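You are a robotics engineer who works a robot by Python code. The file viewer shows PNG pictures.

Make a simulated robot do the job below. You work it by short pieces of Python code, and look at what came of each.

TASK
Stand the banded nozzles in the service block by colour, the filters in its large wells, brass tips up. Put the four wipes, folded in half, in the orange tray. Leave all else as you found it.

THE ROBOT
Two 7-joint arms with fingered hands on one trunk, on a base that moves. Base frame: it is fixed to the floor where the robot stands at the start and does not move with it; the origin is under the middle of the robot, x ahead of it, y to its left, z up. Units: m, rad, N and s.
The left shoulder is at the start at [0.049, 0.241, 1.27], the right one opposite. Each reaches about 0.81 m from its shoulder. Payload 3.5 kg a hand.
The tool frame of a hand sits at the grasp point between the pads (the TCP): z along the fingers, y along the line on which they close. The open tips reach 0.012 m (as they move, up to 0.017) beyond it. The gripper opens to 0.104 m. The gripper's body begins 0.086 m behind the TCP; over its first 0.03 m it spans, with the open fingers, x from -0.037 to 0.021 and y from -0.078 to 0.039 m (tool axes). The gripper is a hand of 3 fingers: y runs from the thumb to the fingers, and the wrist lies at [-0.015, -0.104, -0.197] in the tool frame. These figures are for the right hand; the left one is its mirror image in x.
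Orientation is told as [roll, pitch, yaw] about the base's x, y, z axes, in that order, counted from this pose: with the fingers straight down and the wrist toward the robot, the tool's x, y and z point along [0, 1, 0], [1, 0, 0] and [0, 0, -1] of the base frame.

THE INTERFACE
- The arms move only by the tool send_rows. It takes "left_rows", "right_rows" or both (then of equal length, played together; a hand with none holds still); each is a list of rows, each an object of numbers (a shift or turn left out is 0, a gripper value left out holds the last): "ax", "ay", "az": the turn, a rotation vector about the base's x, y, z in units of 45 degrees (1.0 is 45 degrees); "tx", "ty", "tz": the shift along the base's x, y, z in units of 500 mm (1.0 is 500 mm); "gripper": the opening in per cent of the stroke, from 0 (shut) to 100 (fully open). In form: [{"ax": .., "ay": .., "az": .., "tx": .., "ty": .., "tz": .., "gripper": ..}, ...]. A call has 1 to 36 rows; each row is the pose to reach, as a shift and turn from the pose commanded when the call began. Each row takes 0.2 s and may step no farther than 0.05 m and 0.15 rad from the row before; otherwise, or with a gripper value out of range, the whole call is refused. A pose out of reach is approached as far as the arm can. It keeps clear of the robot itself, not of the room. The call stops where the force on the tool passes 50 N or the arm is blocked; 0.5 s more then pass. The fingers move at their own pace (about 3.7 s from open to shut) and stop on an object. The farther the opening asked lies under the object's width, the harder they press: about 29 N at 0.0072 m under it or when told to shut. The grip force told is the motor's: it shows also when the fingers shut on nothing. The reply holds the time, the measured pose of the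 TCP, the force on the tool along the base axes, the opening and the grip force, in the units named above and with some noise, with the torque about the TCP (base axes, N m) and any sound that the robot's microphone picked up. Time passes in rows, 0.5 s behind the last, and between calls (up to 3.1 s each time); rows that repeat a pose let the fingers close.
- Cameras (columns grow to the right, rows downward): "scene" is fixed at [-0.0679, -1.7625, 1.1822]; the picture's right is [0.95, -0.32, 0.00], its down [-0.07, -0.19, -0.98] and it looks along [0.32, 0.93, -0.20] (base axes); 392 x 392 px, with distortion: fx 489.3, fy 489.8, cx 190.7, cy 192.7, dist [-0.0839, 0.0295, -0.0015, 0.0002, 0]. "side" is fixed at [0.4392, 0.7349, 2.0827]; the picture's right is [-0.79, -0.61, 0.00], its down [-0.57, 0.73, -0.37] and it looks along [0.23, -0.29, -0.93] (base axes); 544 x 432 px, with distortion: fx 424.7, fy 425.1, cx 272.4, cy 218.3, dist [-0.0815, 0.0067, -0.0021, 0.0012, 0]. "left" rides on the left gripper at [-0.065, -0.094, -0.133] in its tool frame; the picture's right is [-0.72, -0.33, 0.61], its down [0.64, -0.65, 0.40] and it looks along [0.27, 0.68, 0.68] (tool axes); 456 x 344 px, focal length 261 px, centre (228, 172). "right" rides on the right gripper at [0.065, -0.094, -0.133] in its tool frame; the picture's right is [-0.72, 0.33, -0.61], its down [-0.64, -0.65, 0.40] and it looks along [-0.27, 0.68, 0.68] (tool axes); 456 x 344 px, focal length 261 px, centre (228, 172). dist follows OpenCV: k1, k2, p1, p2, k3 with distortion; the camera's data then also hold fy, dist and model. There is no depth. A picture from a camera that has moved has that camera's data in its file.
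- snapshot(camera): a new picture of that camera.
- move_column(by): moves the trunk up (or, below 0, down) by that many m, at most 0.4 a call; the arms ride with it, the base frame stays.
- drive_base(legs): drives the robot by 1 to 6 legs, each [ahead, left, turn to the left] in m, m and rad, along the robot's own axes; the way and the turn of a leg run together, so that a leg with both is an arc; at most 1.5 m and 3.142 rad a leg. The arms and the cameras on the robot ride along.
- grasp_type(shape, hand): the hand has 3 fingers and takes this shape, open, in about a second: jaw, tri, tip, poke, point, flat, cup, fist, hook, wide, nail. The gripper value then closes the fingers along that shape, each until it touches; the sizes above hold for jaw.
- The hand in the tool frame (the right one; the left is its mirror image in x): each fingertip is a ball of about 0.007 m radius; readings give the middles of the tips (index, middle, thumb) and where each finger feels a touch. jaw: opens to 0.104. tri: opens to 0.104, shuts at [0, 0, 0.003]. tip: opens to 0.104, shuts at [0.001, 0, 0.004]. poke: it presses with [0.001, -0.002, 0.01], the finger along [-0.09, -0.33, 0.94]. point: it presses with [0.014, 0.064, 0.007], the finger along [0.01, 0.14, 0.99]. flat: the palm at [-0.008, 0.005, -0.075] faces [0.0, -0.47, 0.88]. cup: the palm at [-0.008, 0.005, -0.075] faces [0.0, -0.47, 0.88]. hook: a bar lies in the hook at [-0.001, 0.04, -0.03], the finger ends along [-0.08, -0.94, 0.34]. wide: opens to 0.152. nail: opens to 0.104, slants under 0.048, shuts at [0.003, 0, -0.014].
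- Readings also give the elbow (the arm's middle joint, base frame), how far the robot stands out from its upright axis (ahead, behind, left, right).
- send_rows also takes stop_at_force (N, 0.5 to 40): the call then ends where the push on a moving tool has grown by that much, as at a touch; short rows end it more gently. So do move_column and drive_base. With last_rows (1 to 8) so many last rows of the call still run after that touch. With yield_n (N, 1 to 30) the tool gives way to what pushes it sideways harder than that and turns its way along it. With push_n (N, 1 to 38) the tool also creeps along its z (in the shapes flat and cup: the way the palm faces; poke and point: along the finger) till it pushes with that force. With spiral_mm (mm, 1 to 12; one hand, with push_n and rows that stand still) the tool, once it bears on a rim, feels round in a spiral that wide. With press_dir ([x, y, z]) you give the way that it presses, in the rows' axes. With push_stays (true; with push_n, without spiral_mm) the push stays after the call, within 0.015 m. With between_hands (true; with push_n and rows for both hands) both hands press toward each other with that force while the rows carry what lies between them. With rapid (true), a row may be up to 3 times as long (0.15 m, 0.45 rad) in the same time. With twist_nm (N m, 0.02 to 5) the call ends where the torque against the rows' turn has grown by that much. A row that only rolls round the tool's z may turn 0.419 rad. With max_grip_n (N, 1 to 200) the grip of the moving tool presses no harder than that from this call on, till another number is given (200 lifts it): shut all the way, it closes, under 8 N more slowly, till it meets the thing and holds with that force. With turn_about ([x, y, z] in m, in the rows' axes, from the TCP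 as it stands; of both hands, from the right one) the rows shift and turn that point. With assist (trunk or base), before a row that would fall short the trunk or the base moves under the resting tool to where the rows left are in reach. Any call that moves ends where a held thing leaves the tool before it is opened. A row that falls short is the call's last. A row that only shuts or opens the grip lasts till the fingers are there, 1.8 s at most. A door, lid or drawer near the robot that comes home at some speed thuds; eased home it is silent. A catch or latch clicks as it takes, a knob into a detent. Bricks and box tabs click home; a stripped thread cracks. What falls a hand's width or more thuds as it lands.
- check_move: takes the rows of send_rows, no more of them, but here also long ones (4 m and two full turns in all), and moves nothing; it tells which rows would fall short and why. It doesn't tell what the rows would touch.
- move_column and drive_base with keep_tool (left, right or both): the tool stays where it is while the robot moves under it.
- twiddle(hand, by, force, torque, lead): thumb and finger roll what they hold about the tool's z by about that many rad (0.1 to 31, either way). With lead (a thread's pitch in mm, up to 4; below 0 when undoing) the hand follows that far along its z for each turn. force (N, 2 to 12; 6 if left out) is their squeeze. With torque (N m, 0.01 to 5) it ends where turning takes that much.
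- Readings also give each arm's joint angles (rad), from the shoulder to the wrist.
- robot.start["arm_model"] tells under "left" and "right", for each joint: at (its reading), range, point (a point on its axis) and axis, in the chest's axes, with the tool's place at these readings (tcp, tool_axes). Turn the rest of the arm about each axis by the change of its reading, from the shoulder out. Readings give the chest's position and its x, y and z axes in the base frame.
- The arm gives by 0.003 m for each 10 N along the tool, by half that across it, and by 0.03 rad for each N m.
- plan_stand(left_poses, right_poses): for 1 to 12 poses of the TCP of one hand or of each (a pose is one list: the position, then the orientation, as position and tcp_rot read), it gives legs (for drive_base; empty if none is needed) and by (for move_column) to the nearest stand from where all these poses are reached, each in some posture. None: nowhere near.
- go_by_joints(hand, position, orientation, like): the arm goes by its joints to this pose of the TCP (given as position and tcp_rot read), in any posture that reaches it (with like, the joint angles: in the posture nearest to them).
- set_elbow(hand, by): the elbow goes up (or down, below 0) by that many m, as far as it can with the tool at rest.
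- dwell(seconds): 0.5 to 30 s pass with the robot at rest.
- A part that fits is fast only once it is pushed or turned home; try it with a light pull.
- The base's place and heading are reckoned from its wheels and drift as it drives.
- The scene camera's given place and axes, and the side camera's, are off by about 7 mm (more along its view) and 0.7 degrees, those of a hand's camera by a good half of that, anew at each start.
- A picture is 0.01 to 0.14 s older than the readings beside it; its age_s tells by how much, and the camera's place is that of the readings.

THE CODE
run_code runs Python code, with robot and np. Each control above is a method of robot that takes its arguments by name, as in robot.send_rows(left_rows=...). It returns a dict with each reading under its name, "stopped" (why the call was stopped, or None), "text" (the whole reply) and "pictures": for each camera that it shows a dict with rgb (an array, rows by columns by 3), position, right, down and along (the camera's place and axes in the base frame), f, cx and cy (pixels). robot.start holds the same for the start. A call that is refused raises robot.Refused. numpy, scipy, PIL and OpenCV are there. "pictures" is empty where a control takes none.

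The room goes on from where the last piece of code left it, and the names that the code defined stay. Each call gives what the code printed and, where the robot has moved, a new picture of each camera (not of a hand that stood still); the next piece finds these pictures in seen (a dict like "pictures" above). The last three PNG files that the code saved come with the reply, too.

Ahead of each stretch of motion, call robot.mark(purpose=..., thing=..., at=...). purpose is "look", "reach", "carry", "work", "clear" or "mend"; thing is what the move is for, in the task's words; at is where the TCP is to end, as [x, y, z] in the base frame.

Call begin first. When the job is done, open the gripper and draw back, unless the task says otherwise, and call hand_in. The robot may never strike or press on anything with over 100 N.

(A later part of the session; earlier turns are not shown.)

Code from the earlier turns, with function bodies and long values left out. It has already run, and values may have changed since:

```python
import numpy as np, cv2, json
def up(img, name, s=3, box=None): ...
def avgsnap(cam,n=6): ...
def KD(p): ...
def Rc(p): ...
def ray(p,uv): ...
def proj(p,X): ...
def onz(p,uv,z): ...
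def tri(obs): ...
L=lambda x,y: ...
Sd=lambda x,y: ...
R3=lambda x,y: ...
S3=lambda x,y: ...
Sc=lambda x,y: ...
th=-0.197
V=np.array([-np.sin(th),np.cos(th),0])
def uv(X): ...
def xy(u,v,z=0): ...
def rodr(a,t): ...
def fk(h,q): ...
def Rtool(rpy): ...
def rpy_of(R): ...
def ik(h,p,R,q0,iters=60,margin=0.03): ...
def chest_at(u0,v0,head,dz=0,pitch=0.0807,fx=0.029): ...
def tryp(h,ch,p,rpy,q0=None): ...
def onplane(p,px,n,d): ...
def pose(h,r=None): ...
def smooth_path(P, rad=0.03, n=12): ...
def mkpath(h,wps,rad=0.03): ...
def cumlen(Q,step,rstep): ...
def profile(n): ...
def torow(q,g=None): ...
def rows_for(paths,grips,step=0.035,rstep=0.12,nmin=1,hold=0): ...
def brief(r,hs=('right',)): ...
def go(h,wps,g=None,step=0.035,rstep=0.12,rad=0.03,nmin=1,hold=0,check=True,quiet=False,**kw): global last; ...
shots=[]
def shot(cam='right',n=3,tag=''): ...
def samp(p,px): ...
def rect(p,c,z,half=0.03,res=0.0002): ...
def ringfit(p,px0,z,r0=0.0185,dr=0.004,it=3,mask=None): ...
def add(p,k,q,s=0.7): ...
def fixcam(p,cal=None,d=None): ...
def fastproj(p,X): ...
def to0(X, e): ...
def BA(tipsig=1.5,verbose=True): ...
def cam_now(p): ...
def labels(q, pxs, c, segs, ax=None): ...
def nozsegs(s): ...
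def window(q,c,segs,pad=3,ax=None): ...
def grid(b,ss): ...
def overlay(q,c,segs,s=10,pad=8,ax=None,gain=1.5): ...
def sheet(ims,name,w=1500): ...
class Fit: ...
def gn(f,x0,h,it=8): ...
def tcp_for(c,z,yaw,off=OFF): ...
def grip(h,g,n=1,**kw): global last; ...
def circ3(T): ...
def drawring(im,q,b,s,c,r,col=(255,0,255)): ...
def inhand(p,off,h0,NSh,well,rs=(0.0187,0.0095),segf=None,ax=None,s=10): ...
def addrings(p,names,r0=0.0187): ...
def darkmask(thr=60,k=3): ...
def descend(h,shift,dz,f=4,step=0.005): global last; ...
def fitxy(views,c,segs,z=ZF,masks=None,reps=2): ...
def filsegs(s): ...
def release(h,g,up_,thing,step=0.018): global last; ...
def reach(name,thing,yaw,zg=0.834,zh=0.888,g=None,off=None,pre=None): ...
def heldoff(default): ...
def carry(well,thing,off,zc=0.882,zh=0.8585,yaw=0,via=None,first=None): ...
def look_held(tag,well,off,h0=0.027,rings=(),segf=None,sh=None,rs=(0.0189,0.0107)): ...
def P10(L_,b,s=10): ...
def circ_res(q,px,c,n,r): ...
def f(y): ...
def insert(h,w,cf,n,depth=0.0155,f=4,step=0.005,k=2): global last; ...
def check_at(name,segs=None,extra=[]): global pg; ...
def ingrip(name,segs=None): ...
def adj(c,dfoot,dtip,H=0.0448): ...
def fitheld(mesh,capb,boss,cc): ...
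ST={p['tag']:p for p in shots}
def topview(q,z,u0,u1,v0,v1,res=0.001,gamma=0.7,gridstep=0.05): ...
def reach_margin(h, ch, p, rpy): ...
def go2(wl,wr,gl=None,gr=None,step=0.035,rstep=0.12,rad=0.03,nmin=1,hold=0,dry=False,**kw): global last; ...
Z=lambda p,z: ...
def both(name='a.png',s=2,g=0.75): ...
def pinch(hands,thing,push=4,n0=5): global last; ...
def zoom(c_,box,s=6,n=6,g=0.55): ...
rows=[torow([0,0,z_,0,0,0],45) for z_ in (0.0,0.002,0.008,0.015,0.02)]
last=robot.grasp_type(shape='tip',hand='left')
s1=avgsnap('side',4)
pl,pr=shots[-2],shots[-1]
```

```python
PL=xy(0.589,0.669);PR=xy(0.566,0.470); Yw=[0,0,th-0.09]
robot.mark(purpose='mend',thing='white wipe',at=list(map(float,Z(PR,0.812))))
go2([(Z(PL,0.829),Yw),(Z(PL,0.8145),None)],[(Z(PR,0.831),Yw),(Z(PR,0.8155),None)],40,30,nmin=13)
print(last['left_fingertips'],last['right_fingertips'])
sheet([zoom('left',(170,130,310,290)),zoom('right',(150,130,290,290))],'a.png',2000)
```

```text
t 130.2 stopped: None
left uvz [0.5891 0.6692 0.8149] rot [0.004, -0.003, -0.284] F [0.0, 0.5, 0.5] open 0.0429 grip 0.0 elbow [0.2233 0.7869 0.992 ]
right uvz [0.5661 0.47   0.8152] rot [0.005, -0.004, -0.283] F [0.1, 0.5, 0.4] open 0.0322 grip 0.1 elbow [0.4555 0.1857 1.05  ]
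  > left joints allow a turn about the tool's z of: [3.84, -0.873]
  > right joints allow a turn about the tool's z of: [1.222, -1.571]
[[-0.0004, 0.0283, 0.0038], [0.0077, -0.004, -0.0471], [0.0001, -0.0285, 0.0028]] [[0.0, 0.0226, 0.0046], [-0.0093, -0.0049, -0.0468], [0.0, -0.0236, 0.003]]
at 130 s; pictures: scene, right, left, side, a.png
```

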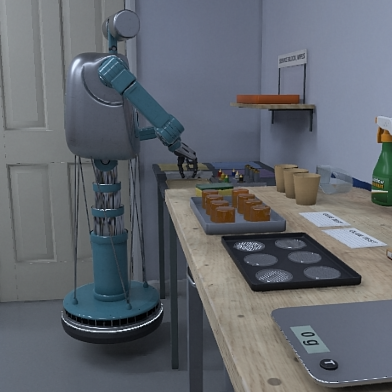

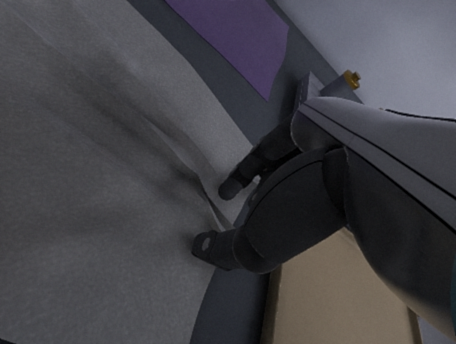

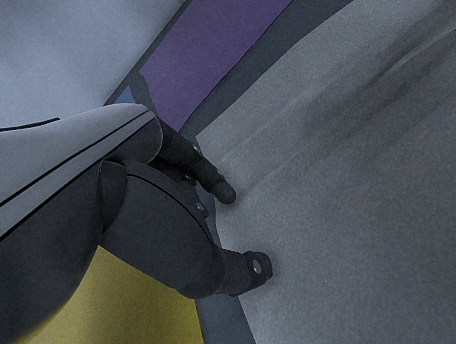

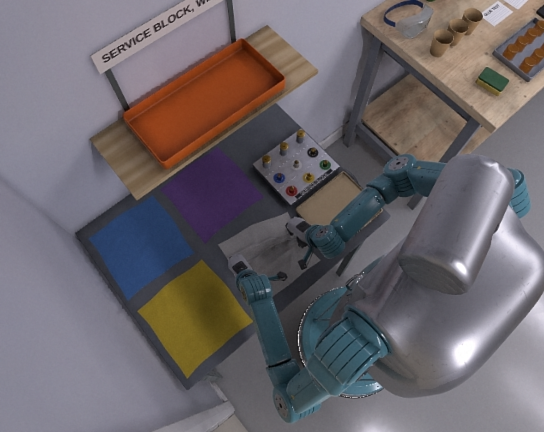

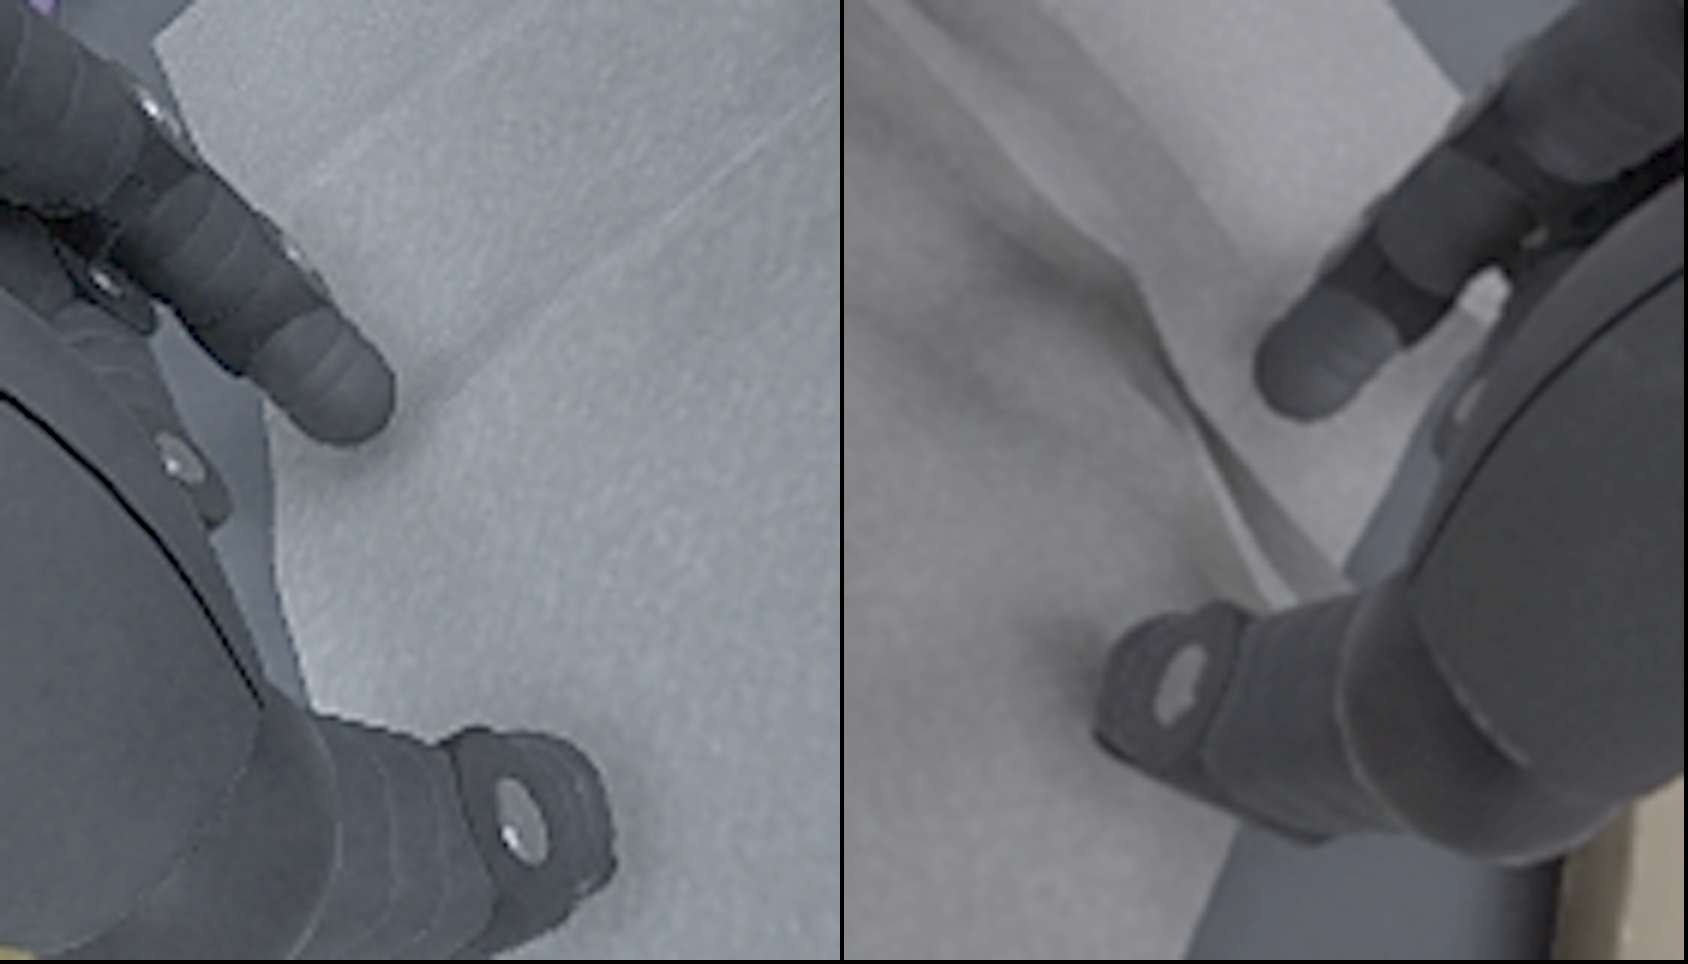

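```python
def pinch(hands,thing,push=5,n0=7,pitch=0.0,mg=15,purpose='work'):
    global last
    robot.mark(purpose=purpose,thing=thing,at=list(map(float,pose(hands[-1])[0]-[0,0,0.003])))
    q=np.r_[0,0,0,pitch*V]
    rows=[torow(q)]*n0+[torow(q,0.0)]*2
    last=robot.send_rows(**{h+'_rows':rows for h in hands},push_n=push,max_grip_n=mg); brief(last,hands)
    for h in hands: print(last[h+'_fingertips'])
    sheet([zoom('left',(170,130,310,290)),zoom('right',(150,130,290,290))],'a.png',2000)
pinch(('left','right'),'white wipe',pitch=-0.025)
```

```text
t 134.7 stopped: None
left uvz [0.588  0.6685 0.8122] rot [0.002, -0.028, -0.284] F [-1.0, -1.0, 3.4] open 0.0 grip 15.1 elbow [0.2172 0.7867 0.992 ]
right uvz [0.5666 0.4711 0.8131] rot [0.009, -0.024, -0.288] F [0.3, 1.9, 5.8] open 0.002 grip 15.0 elbow [0.4541 0.1875 1.048 ]
  > left_mean force: [-1.35, 0.03, 4.87]
  > right_mean force: [-0.81, 0.39, 4.83]
  > left joints allow a turn about the tool's z of: [3.84, -0.698]
  > right joints allow a turn about the tool's z of: [0.873, -1.745]
[[-0.0043, -0.0071, 0.0], [0.0088, -0.0039, -0.051], [0.0008, -0.0153, 0.0019]]
[[0.0011, -0.0011, 0.0033], [-0.0091, -0.0015, -0.0594], [0.0001, -0.0154, 0.0037]]
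at 135 s; pictures: scene, right, left, side, a.png
```

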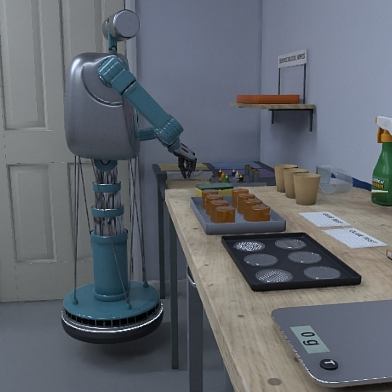

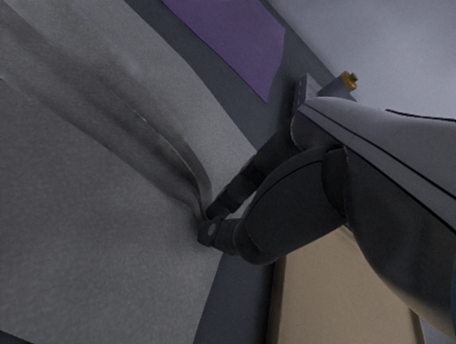

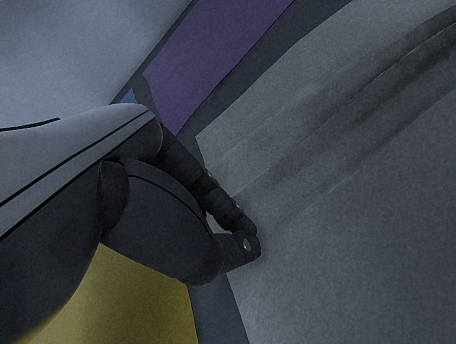

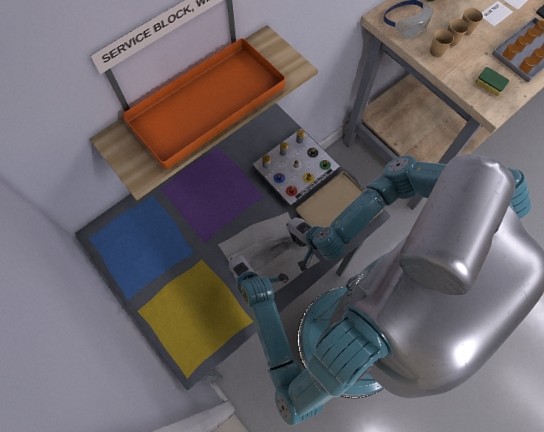

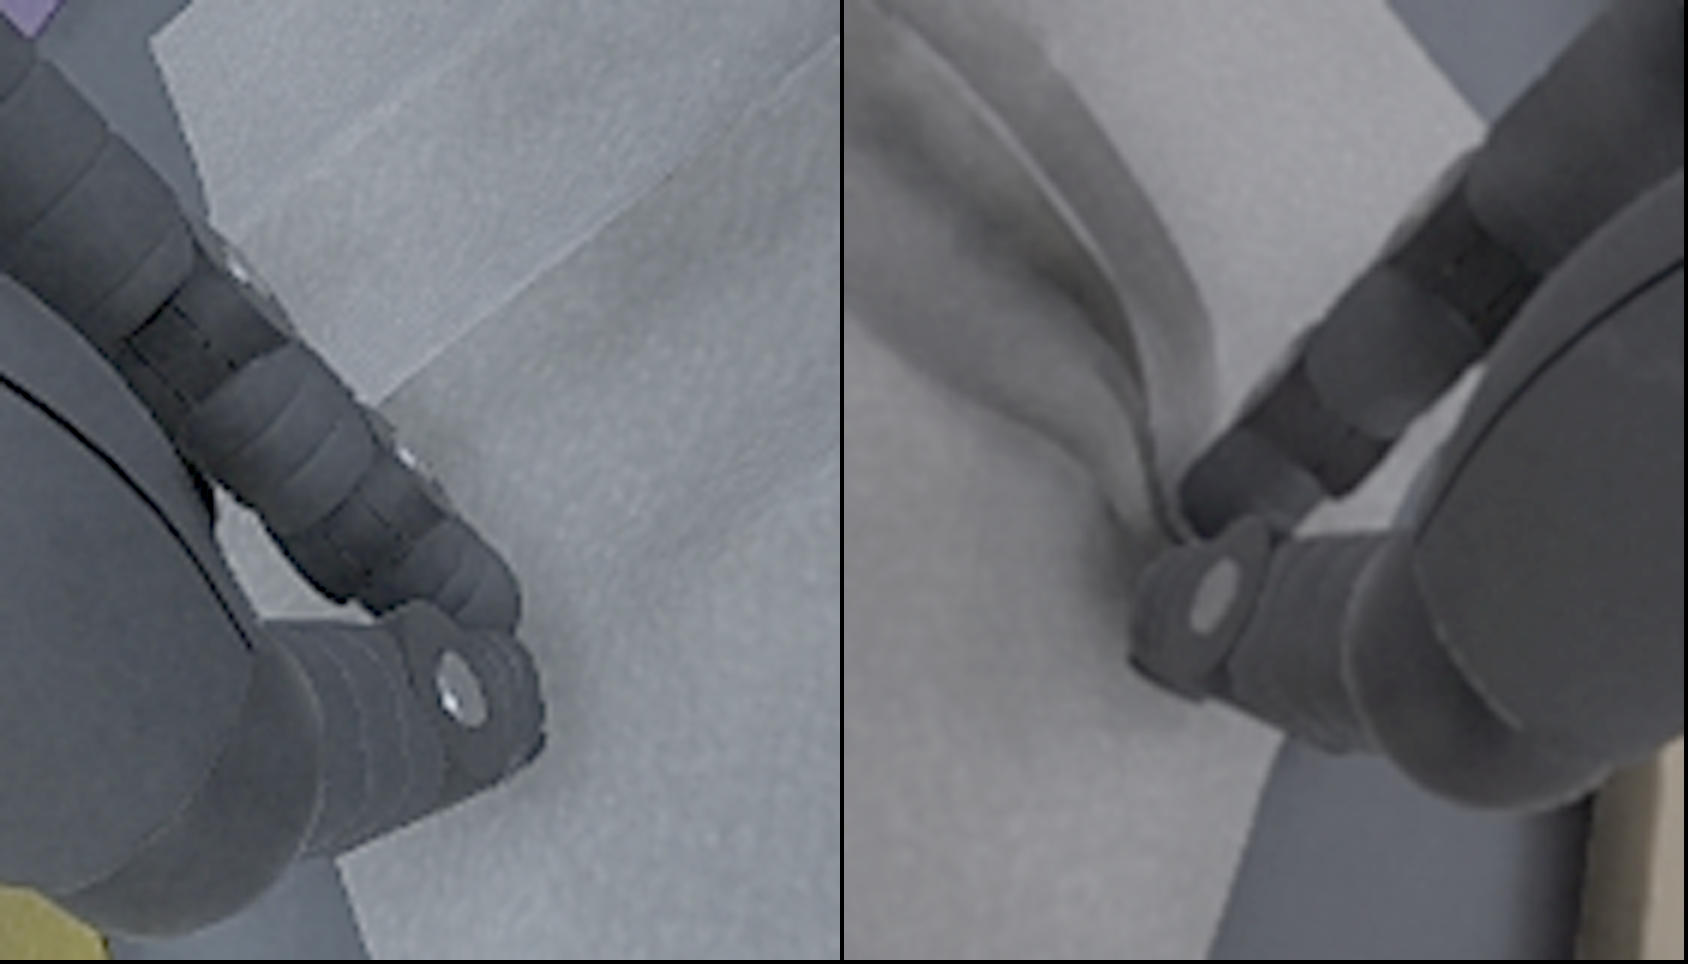

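```python
print(last['text'])
pl2=shot('left',6,'l2');pl2['ep']=1
s1=avgsnap('side',4); s1['cam']='side'; s1['ep']=0
a_=topview(cam_now(pl),0.8032,0.46,0.74,0.55,0.74,0.00035,gamma=0.6,gridstep=0.02);b_=topview(cam_now(pl2),0.8032,0.46,0.74,0.55,0.74,0.00035,gamma=0.6,gridstep=0.02)
sheet([a_,b_,topview(cam_now(s1),0.8032,0.4,0.8,0.38,0.78,0.0005)],'a.png',2000)
```

```text
time: 134.7
left_position: [0.7075, 0.5405, 0.8122]
left_tcp_rot: [0.002, -0.028, -0.284]
left_wrist_force: [-1.0, -1.0, 3.4]
left_mean force: [-1.35, 0.03, 4.87]
left_ft_torque: [0.04, 0.12, 0.03]
left_opening: 0.0
left_finger_force: 15.1
left_shape: tip
left_fingertips: [[-0.0043, -0.0071, 0.0], [0.0088, -0.0039, -0.051], [0.0008, -0.0153, 0.0019]]
left_joint angles: [-0.099, 0.426, -0.241, 2.023, 0.157, -1.075, 0.328]
left_elbow: [0.367, 0.729, 0.992]
right_position: [0.6479, 0.3511, 0.8131]
right_tcp_rot: [0.009, -0.024, -0.288]
right_wrist_force: [0.3, 1.9, 5.8]
right_mean force: [-0.81, 0.39, 4.83]
right_ft_torque: [-0.03, -0.05, -0.05]
right_opening: 0.002
right_finger_force: 15.0
right_shape: tip
right_fingertips: [[0.0011, -0.0011, 0.0033], [-0.0091, -0.0015, -0.0594], [0.0001, -0.0154, 0.0037]]
right_joint angles: [0.841, 0.103, -1.655, 1.653, 0.089, -1.6, 1.738]
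right_elbow: [0.482, 0.095, 1.048]
left joints allow a turn about the tool's z of: [3.84, -0.698]
right joints allow a turn about the tool's z of: [0.873, -1.745]
trunk travel left (down, up): [-0.366, 0.389]
robot x, y, heading: [0.2711, 0.3792, -0.184]
stands out: [0.44, 0.24, 0.43, 0.31]
chest position: [0.3026, 0.3756, 1.2714]
chest axes: [[0.9799, -0.1827, -0.0805], [0.1834, 0.983, 0.0001], [0.0791, -0.0149, 0.9968]]
at 135 s; pictures: a.png
```

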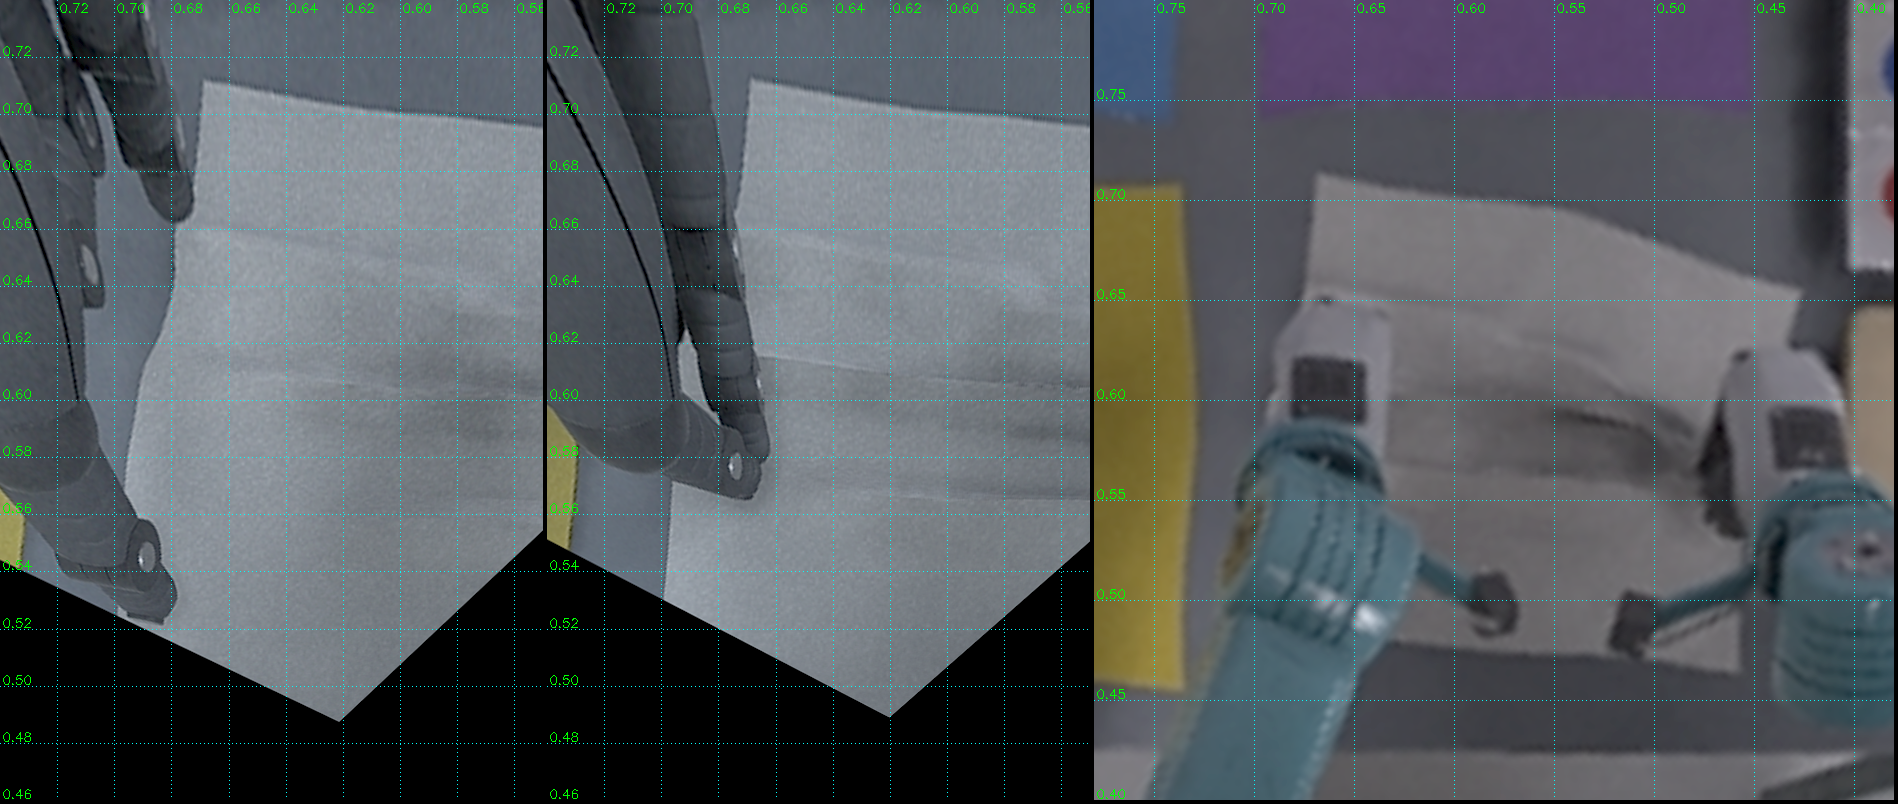

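```python
robot.mark(purpose='mend',thing='white wipe',at=list(map(float,pose('left')[0])))
PL=xy(0.589,0.668)
p0=pose('left')[0]
go2([(Z(p0,0.818),None),(Z(PL,0.818),[0,0.02,th-0.09]),(Z(PL,0.8135),None)],None,50,None,nmin=10,rad=0.003,max_grip_n=200)
print(last['left_fingertips'],last['left_ft_torque'],last['left_wrist_force'])
last=robot.send_rows(left_rows=[{'tz':0.0}]*7,push_n=6,push_stays=True); brief(last,('left',)); print(last['left_fingertips'],last['left_ft_torque'])
sheet([zoom('left',(170,130,310,290)),zoom('right',(150,130,290,290))],'a.png',2000)
```

```text
t 137.2 stopped: None
left uvz [0.5904 0.6687 0.8139] rot [0.004, 0.016, -0.29] F [0.6, -0.2, 2.6] open 0.0519 grip 0.0 elbow [0.2284 0.7869 0.991 ]
right uvz [0.5667 0.4712 0.813 ] rot [0.009, -0.024, -0.288] F [0.2, 1.7, 6.2] open 0.002 grip 14.7 elbow [0.4541 0.1875 1.049 ]
  > left joints allow a turn about the tool's z of: [3.84, -0.873]
[[0.0004, 0.033, 0.0034], [0.0097, -0.0041, -0.0474], [0.0005, -0.0345, 0.0028]] [0.0, 0.01, -0.01] [0.6, -0.2, 2.6]
t 138.8 stopped: None
left uvz [0.5906 0.6687 0.8138] rot [0.005, 0.01, -0.288] F [0.6, 1.1, 6.3] open 0.0522 grip 0.1 elbow [0.2284 0.7869 0.991 ]
  > left_mean force: [0.06, 0.43, 6.05]
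  > right_mean force: [0.56, 1.63, 5.52]
  > left joints allow a turn about the tool's z of: [3.84, -0.873]
[[0.0002, 0.0328, 0.0038], [0.0097, -0.0041, -0.0474], [0.0005, -0.0345, 0.0028]] [-0.05, -0.1, 0.0]
at 139 s; pictures: scene, left, side, a.png
```

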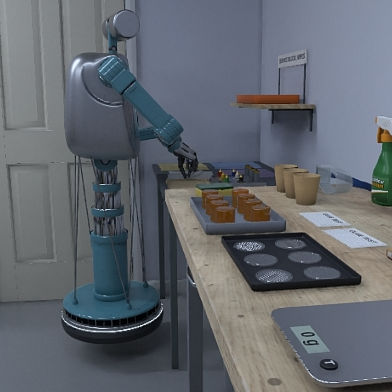

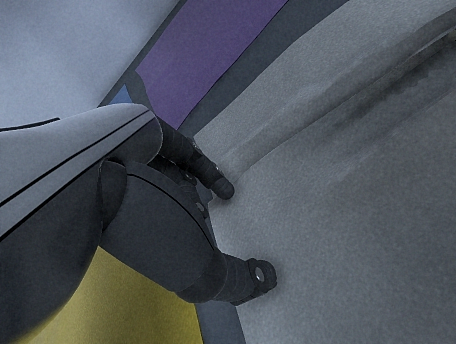

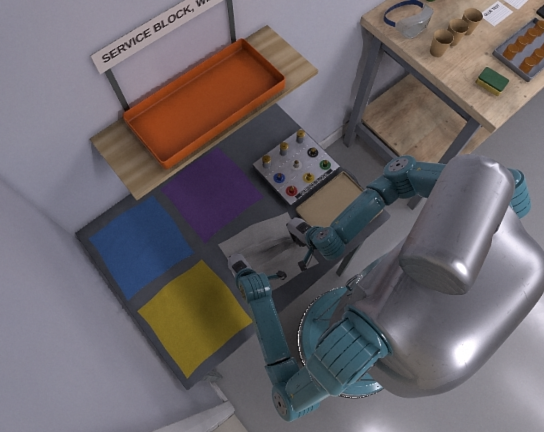

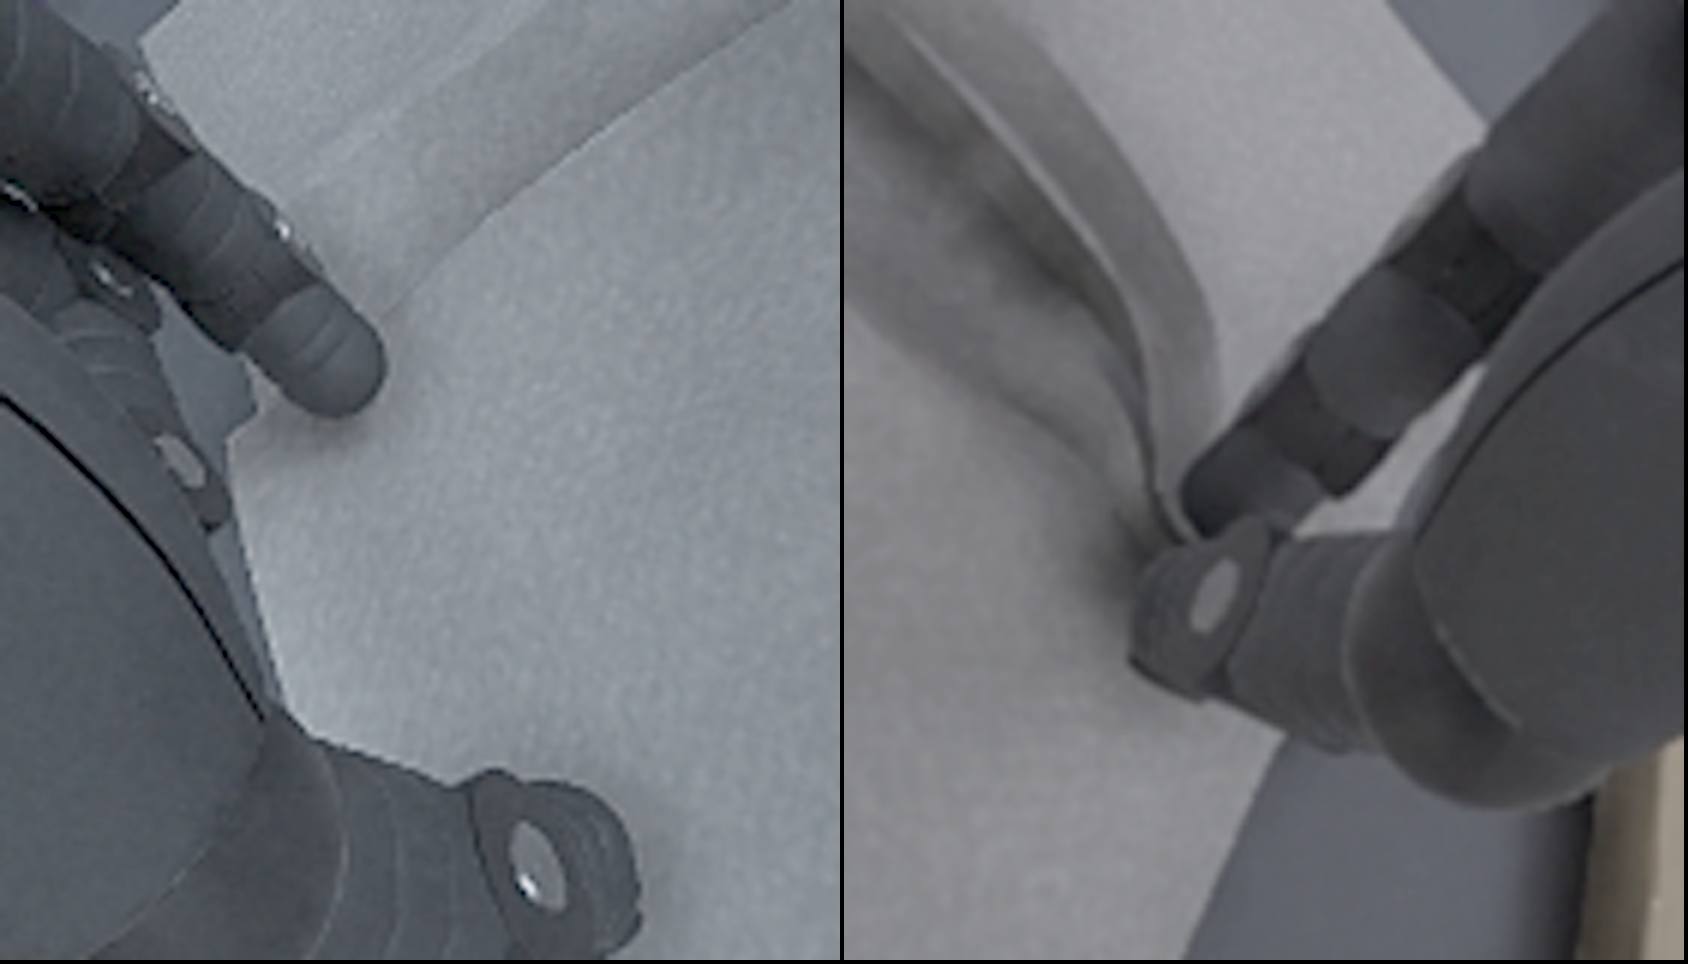

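```python
last=robot.send_rows(left_rows=[dict(gripper=0.0)]*2,push_n=6,max_grip_n=20); brief(last,('left',)); print(last['left_fingertips'],last['left_ft_torque'])
sheet([zoom('left',(170,130,310,290)),zoom('right',(150,130,290,290))],'a.png',2000)
```

```text
t 143.3 stopped: None
left uvz [0.5917 0.6694 0.8128] rot [0.005, 0.012, -0.29] F [4.3, 1.3, 5.4] open 0.0 grip 20.1 elbow [0.2284 0.7869 0.991 ]
  > left_mean force: [2.58, -1.6, 5.55]
  > right_mean force: [0.26, 1.85, 5.65]
  > left joints allow a turn about the tool's z of: [3.84, -0.873]
[[-0.001, 0.012, 0.0044], [0.0098, -0.0024, -0.0492], [-0.0013, 0.0035, 0.0018]] [0.0, 0.05, 0.01]
at 143 s; pictures: scene, left, side, a.png
```

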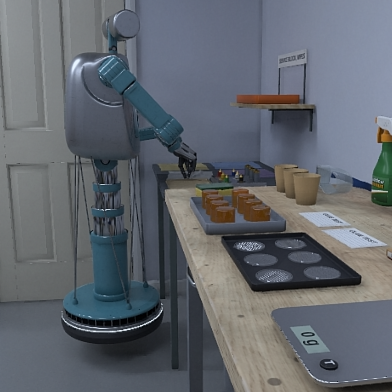

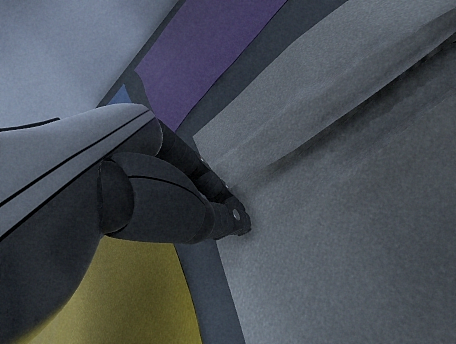

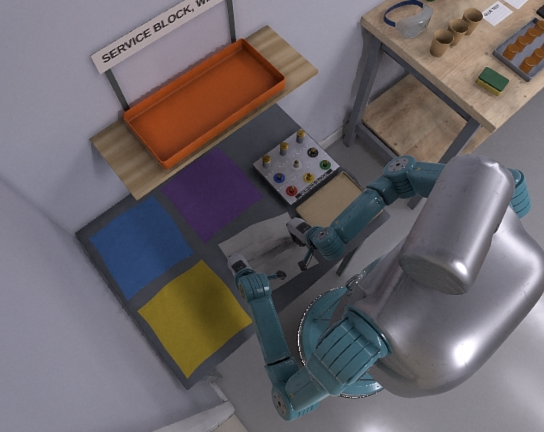

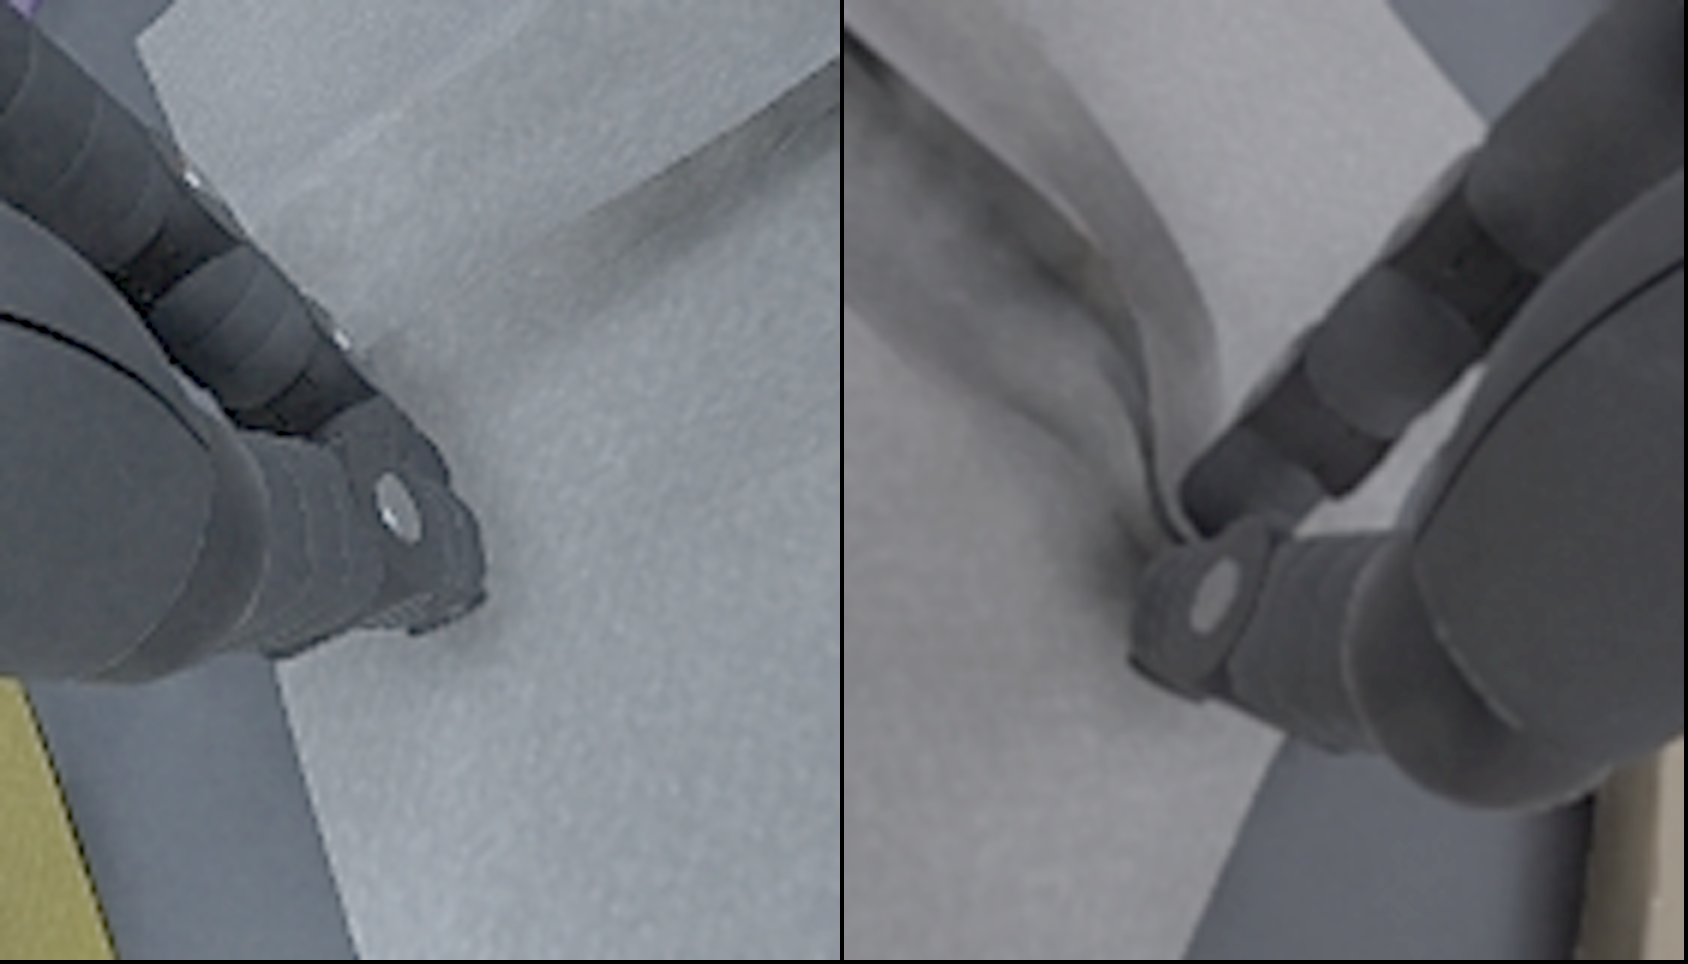

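```python
s2=avgsnap('side',6); s2['cam']='side'; s2['ep']=0
pl3=shot('left',6,'l3');pl3['ep']=1
sheet([topview(cam_now(s1),0.8032,0.42,0.75,0.40,0.75,0.0004,gamma=0.6),topview(cam_now(s2),0.8032,0.42,0.75,0.40,0.75,0.0004,gamma=0.6)],'a.png',2000)
def tv(p): return topview(cam_now(p),0.8032,0.48,0.74,0.52,0.72,0.0004,gamma=1,gridstep=0)
A=[cv2.cvtColor(tv(p),cv2.COLOR_RGB2GRAY).astype(np.float32) for p in (pl,pl2,pl3)]
H=[a-cv2.GaussianBlur(a,(0,0),5) for a in A]
def shift(i,j,u,v,r=28,s=70):
    y=int((0.74-u)/0.0004);x=int((0.72-v)/0.0004)
    t=H[i][y-r:y+r,x-r:x+r];y0=max(y-r-s,0);x0=max(x-r-30,0);S_=H[j][y0:y+r+s,x0:x+r+30]
    m=cv2.matchTemplate(S_,t,cv2.TM_CCOEFF_NORMED);_,mx,_,l=cv2.minMaxLoc(m)
    return round(mx,2),round(-(l[1]+y0-(y-r))*0.4,1),round(-(l[0]+x0-(x-r))*0.4,1)
for u,v in[(0.53,0.67),(0.54,0.64),(0.58,0.645),(0.60,0.645),(0.64,0.645),(0.68,0.645),(0.53,0.61)]: print(u,v,shift(0,1,u,v),shift(1,2,u,v))
```

```text
0.53 0.67 (0.26, 8.4, 0.0) (0.82, 1.6, -2.0)
0.54 0.64 (0.6, 8.0, 0.8) (0.48, 9.2, 2.4)
0.58 0.645 (0.45, 4.8, 0.0) (0.51, 11.2, 0.0)
0.6 0.645 (0.39, 4.8, -0.4) (0.42, 11.2, 0.4)
0.64 0.645 (0.75, 0.0, 0.0) (0.69, 0.4, 0.8)
0.68 0.645 (0.75, 0.0, 0.0) (0.7, 0.4, 0.8)
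0.53 0.61 (0.55, 6.8, 0.8) (0.51, 7.6, 3.2)
at 143 s; pictures: a.png
```

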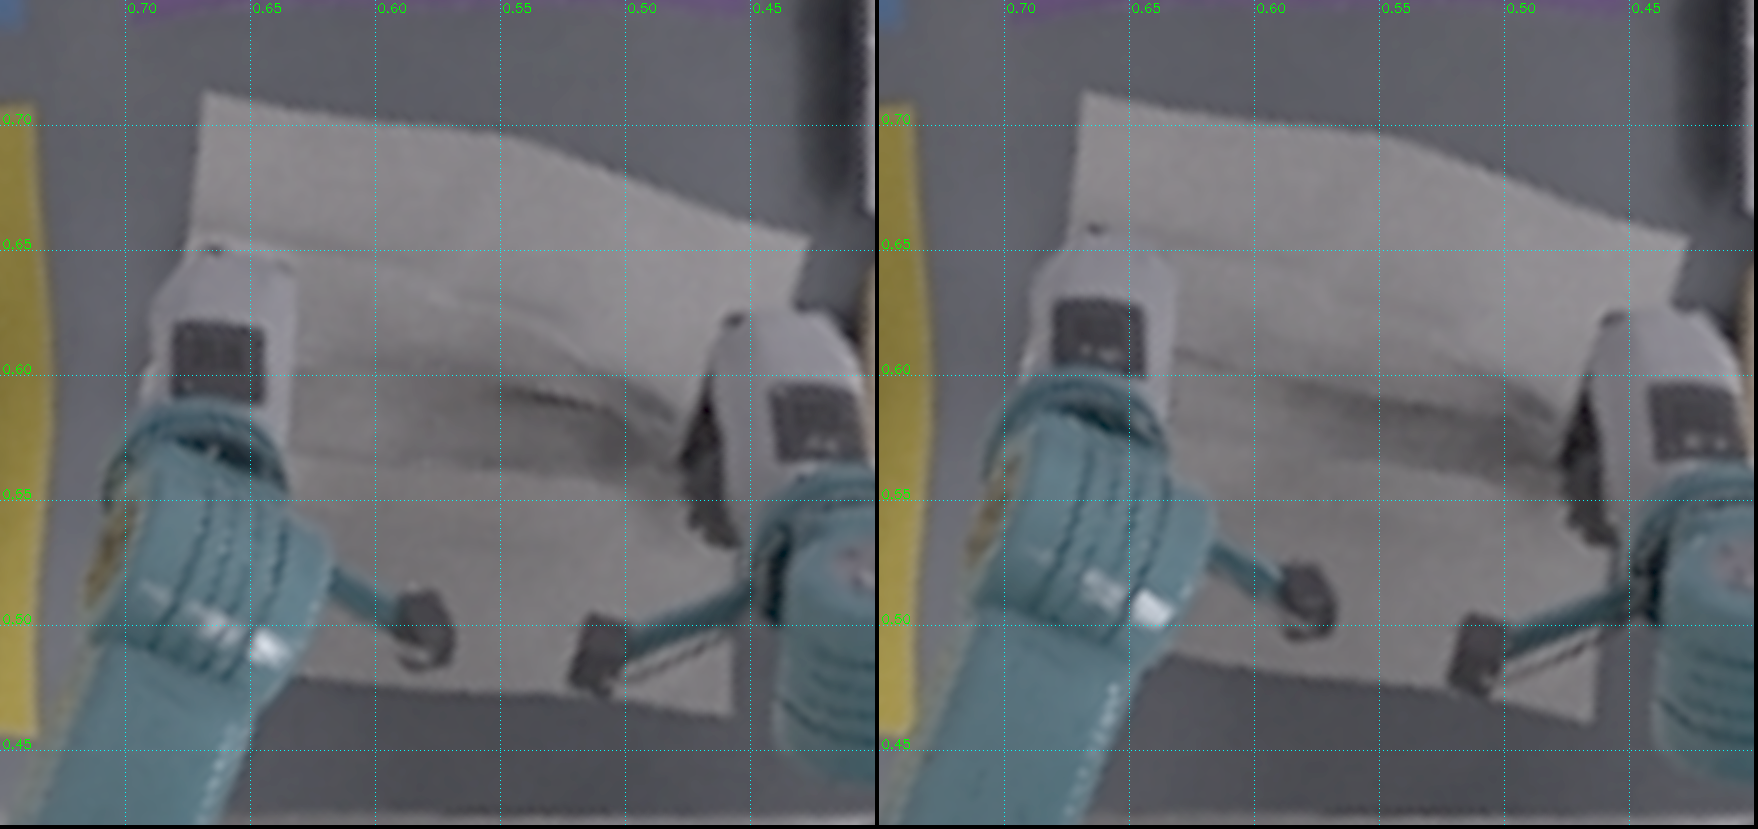

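```python
import matplotlib
matplotlib.use('Agg')
import matplotlib.pyplot as plt
for p in shots: p['ep']=1
ST={p['tag']:p for p in shots}
def edgeprof(p,fixed,lo,hi,ts,along='u',z=0.8032):
    q=cam_now(p);out=[]
    for t_ in ts:
        ss=np.linspace(lo,hi,161)
        X=np.array([xy(t_,s_,z) if along=='u' else xy(s_,t_,z) for s_ in ss]);px=fastproj(q,X)
        if px.min()<0 or px[:,0].max()>455 or px[:,1].max()>343: out.append(np.nan);continue
        c_=samp(q,px);f_=(c_[:,0]+c_[:,2])/2-c_[:,1];f_=f_/(c_.sum(1)+1)
        a0,a1=f_[:15].mean(),f_[-15:].mean()
        out.append(hi-np.clip((f_-a0)/(a1-a0),0,1).mean()*(hi-lo) if abs(a1-a0)>0.03 else np.nan)
    return np.array(out)
fig,ax=plt.subplots(2,1,figsize=(14,9))
ts=np.arange(0.75,0.99,0.001)
for tg in('overblue','inblue','overw1','overred'): ax[0].plot(ts,edgeprof(ST[tg],0,0.435,0.462,ts),label=tg)
ax[0].legend();ax[0].grid()
ts=np.arange(0.46,0.69,0.001)
for p in (pl,pl2,pl3,pr): ax[1].plot(ts,edgeprof(p,0,0.732,0.76,ts,'v'))
ax[1].grid();fig.savefig('a.png')
```

```text
Traceback (most recent call last):
  File "code68", line 2, in <module>
    import matplotlib
ModuleNotFoundError: No module named 'matplotlib'
at 143 s; pictures: none, as the robot has not moved
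```

```python
for p in shots: p['ep']=1
ST={p['tag']:p for p in shots}
def edgeprof(p,lo,hi,ts,along='u',z=0.8032):
    q=cam_now(p);out=[]
    for t_ in ts:
        ss=np.linspace(lo,hi,161)
        X=np.array([xy(t_,s_,z) if along=='u' else xy(s_,t_,z) for s_ in ss]);px=fastproj(q,X)
        if px.min()<0 or px[:,0].max()>455 or px[:,1].max()>343: out.append(np.nan);continue
        c_=samp(q,px);f_=(c_[:,0]+c_[:,2])/2-c_[:,1];f_=f_/(c_.sum(1)+1)
        a0,a1=f_[:15].mean(),f_[-15:].mean()
        out.append(hi-np.clip((f_-a0)/(a1-a0),0,1).mean()*(hi-lo) if abs(a1-a0)>0.03 else np.nan)
    return np.array(out)
def plot(ts,ys,lo,hi,W_=1500,H_=500):
    im=np.full((H_,W_,3),255,np.uint8);X=(ts-ts[0])/(ts[-1]-ts[0])*W_
    for g in np.arange(ts[0],ts[-1],0.01): x=int((g-ts[0])/(ts[-1]-ts[0])*W_);cv2.line(im,(x,0),(x,H_),(220,220,220));cv2.putText(im,'%.2f'%g,(x,12),0,0.4,(0,0,0))
    for y,col in zip(ys,[(255,0,0),(0,150,0),(0,0,255),(0,0,0)]):
        for x_,y_ in zip(X,y):
            if np.isfinite(y_): cv2.circle(im,(int(x_),int((hi-y_)/(hi-lo)*H_)),2,col,-1)
    return im
ts=np.arange(0.75,0.99,0.001);i1=plot(ts,[edgeprof(ST[tg],0.435,0.462,ts) for tg in('overblue','inblue','overw1','overred')],0.442,0.456)
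ts=np.arange(0.46,0.69,0.001);i2=plot(ts,[edgeprof(p,0.732,0.76,ts,'v') for p in (pl,pl2,pl3,pr)],0.74,0.754)
sheet([i1,i2],'a.png',1500)
sheet([zoom('right',(0,0,260,270),5,g=0.7)],'b.png')
```

```text
at 143 s; pictures: a.png, b.png
```

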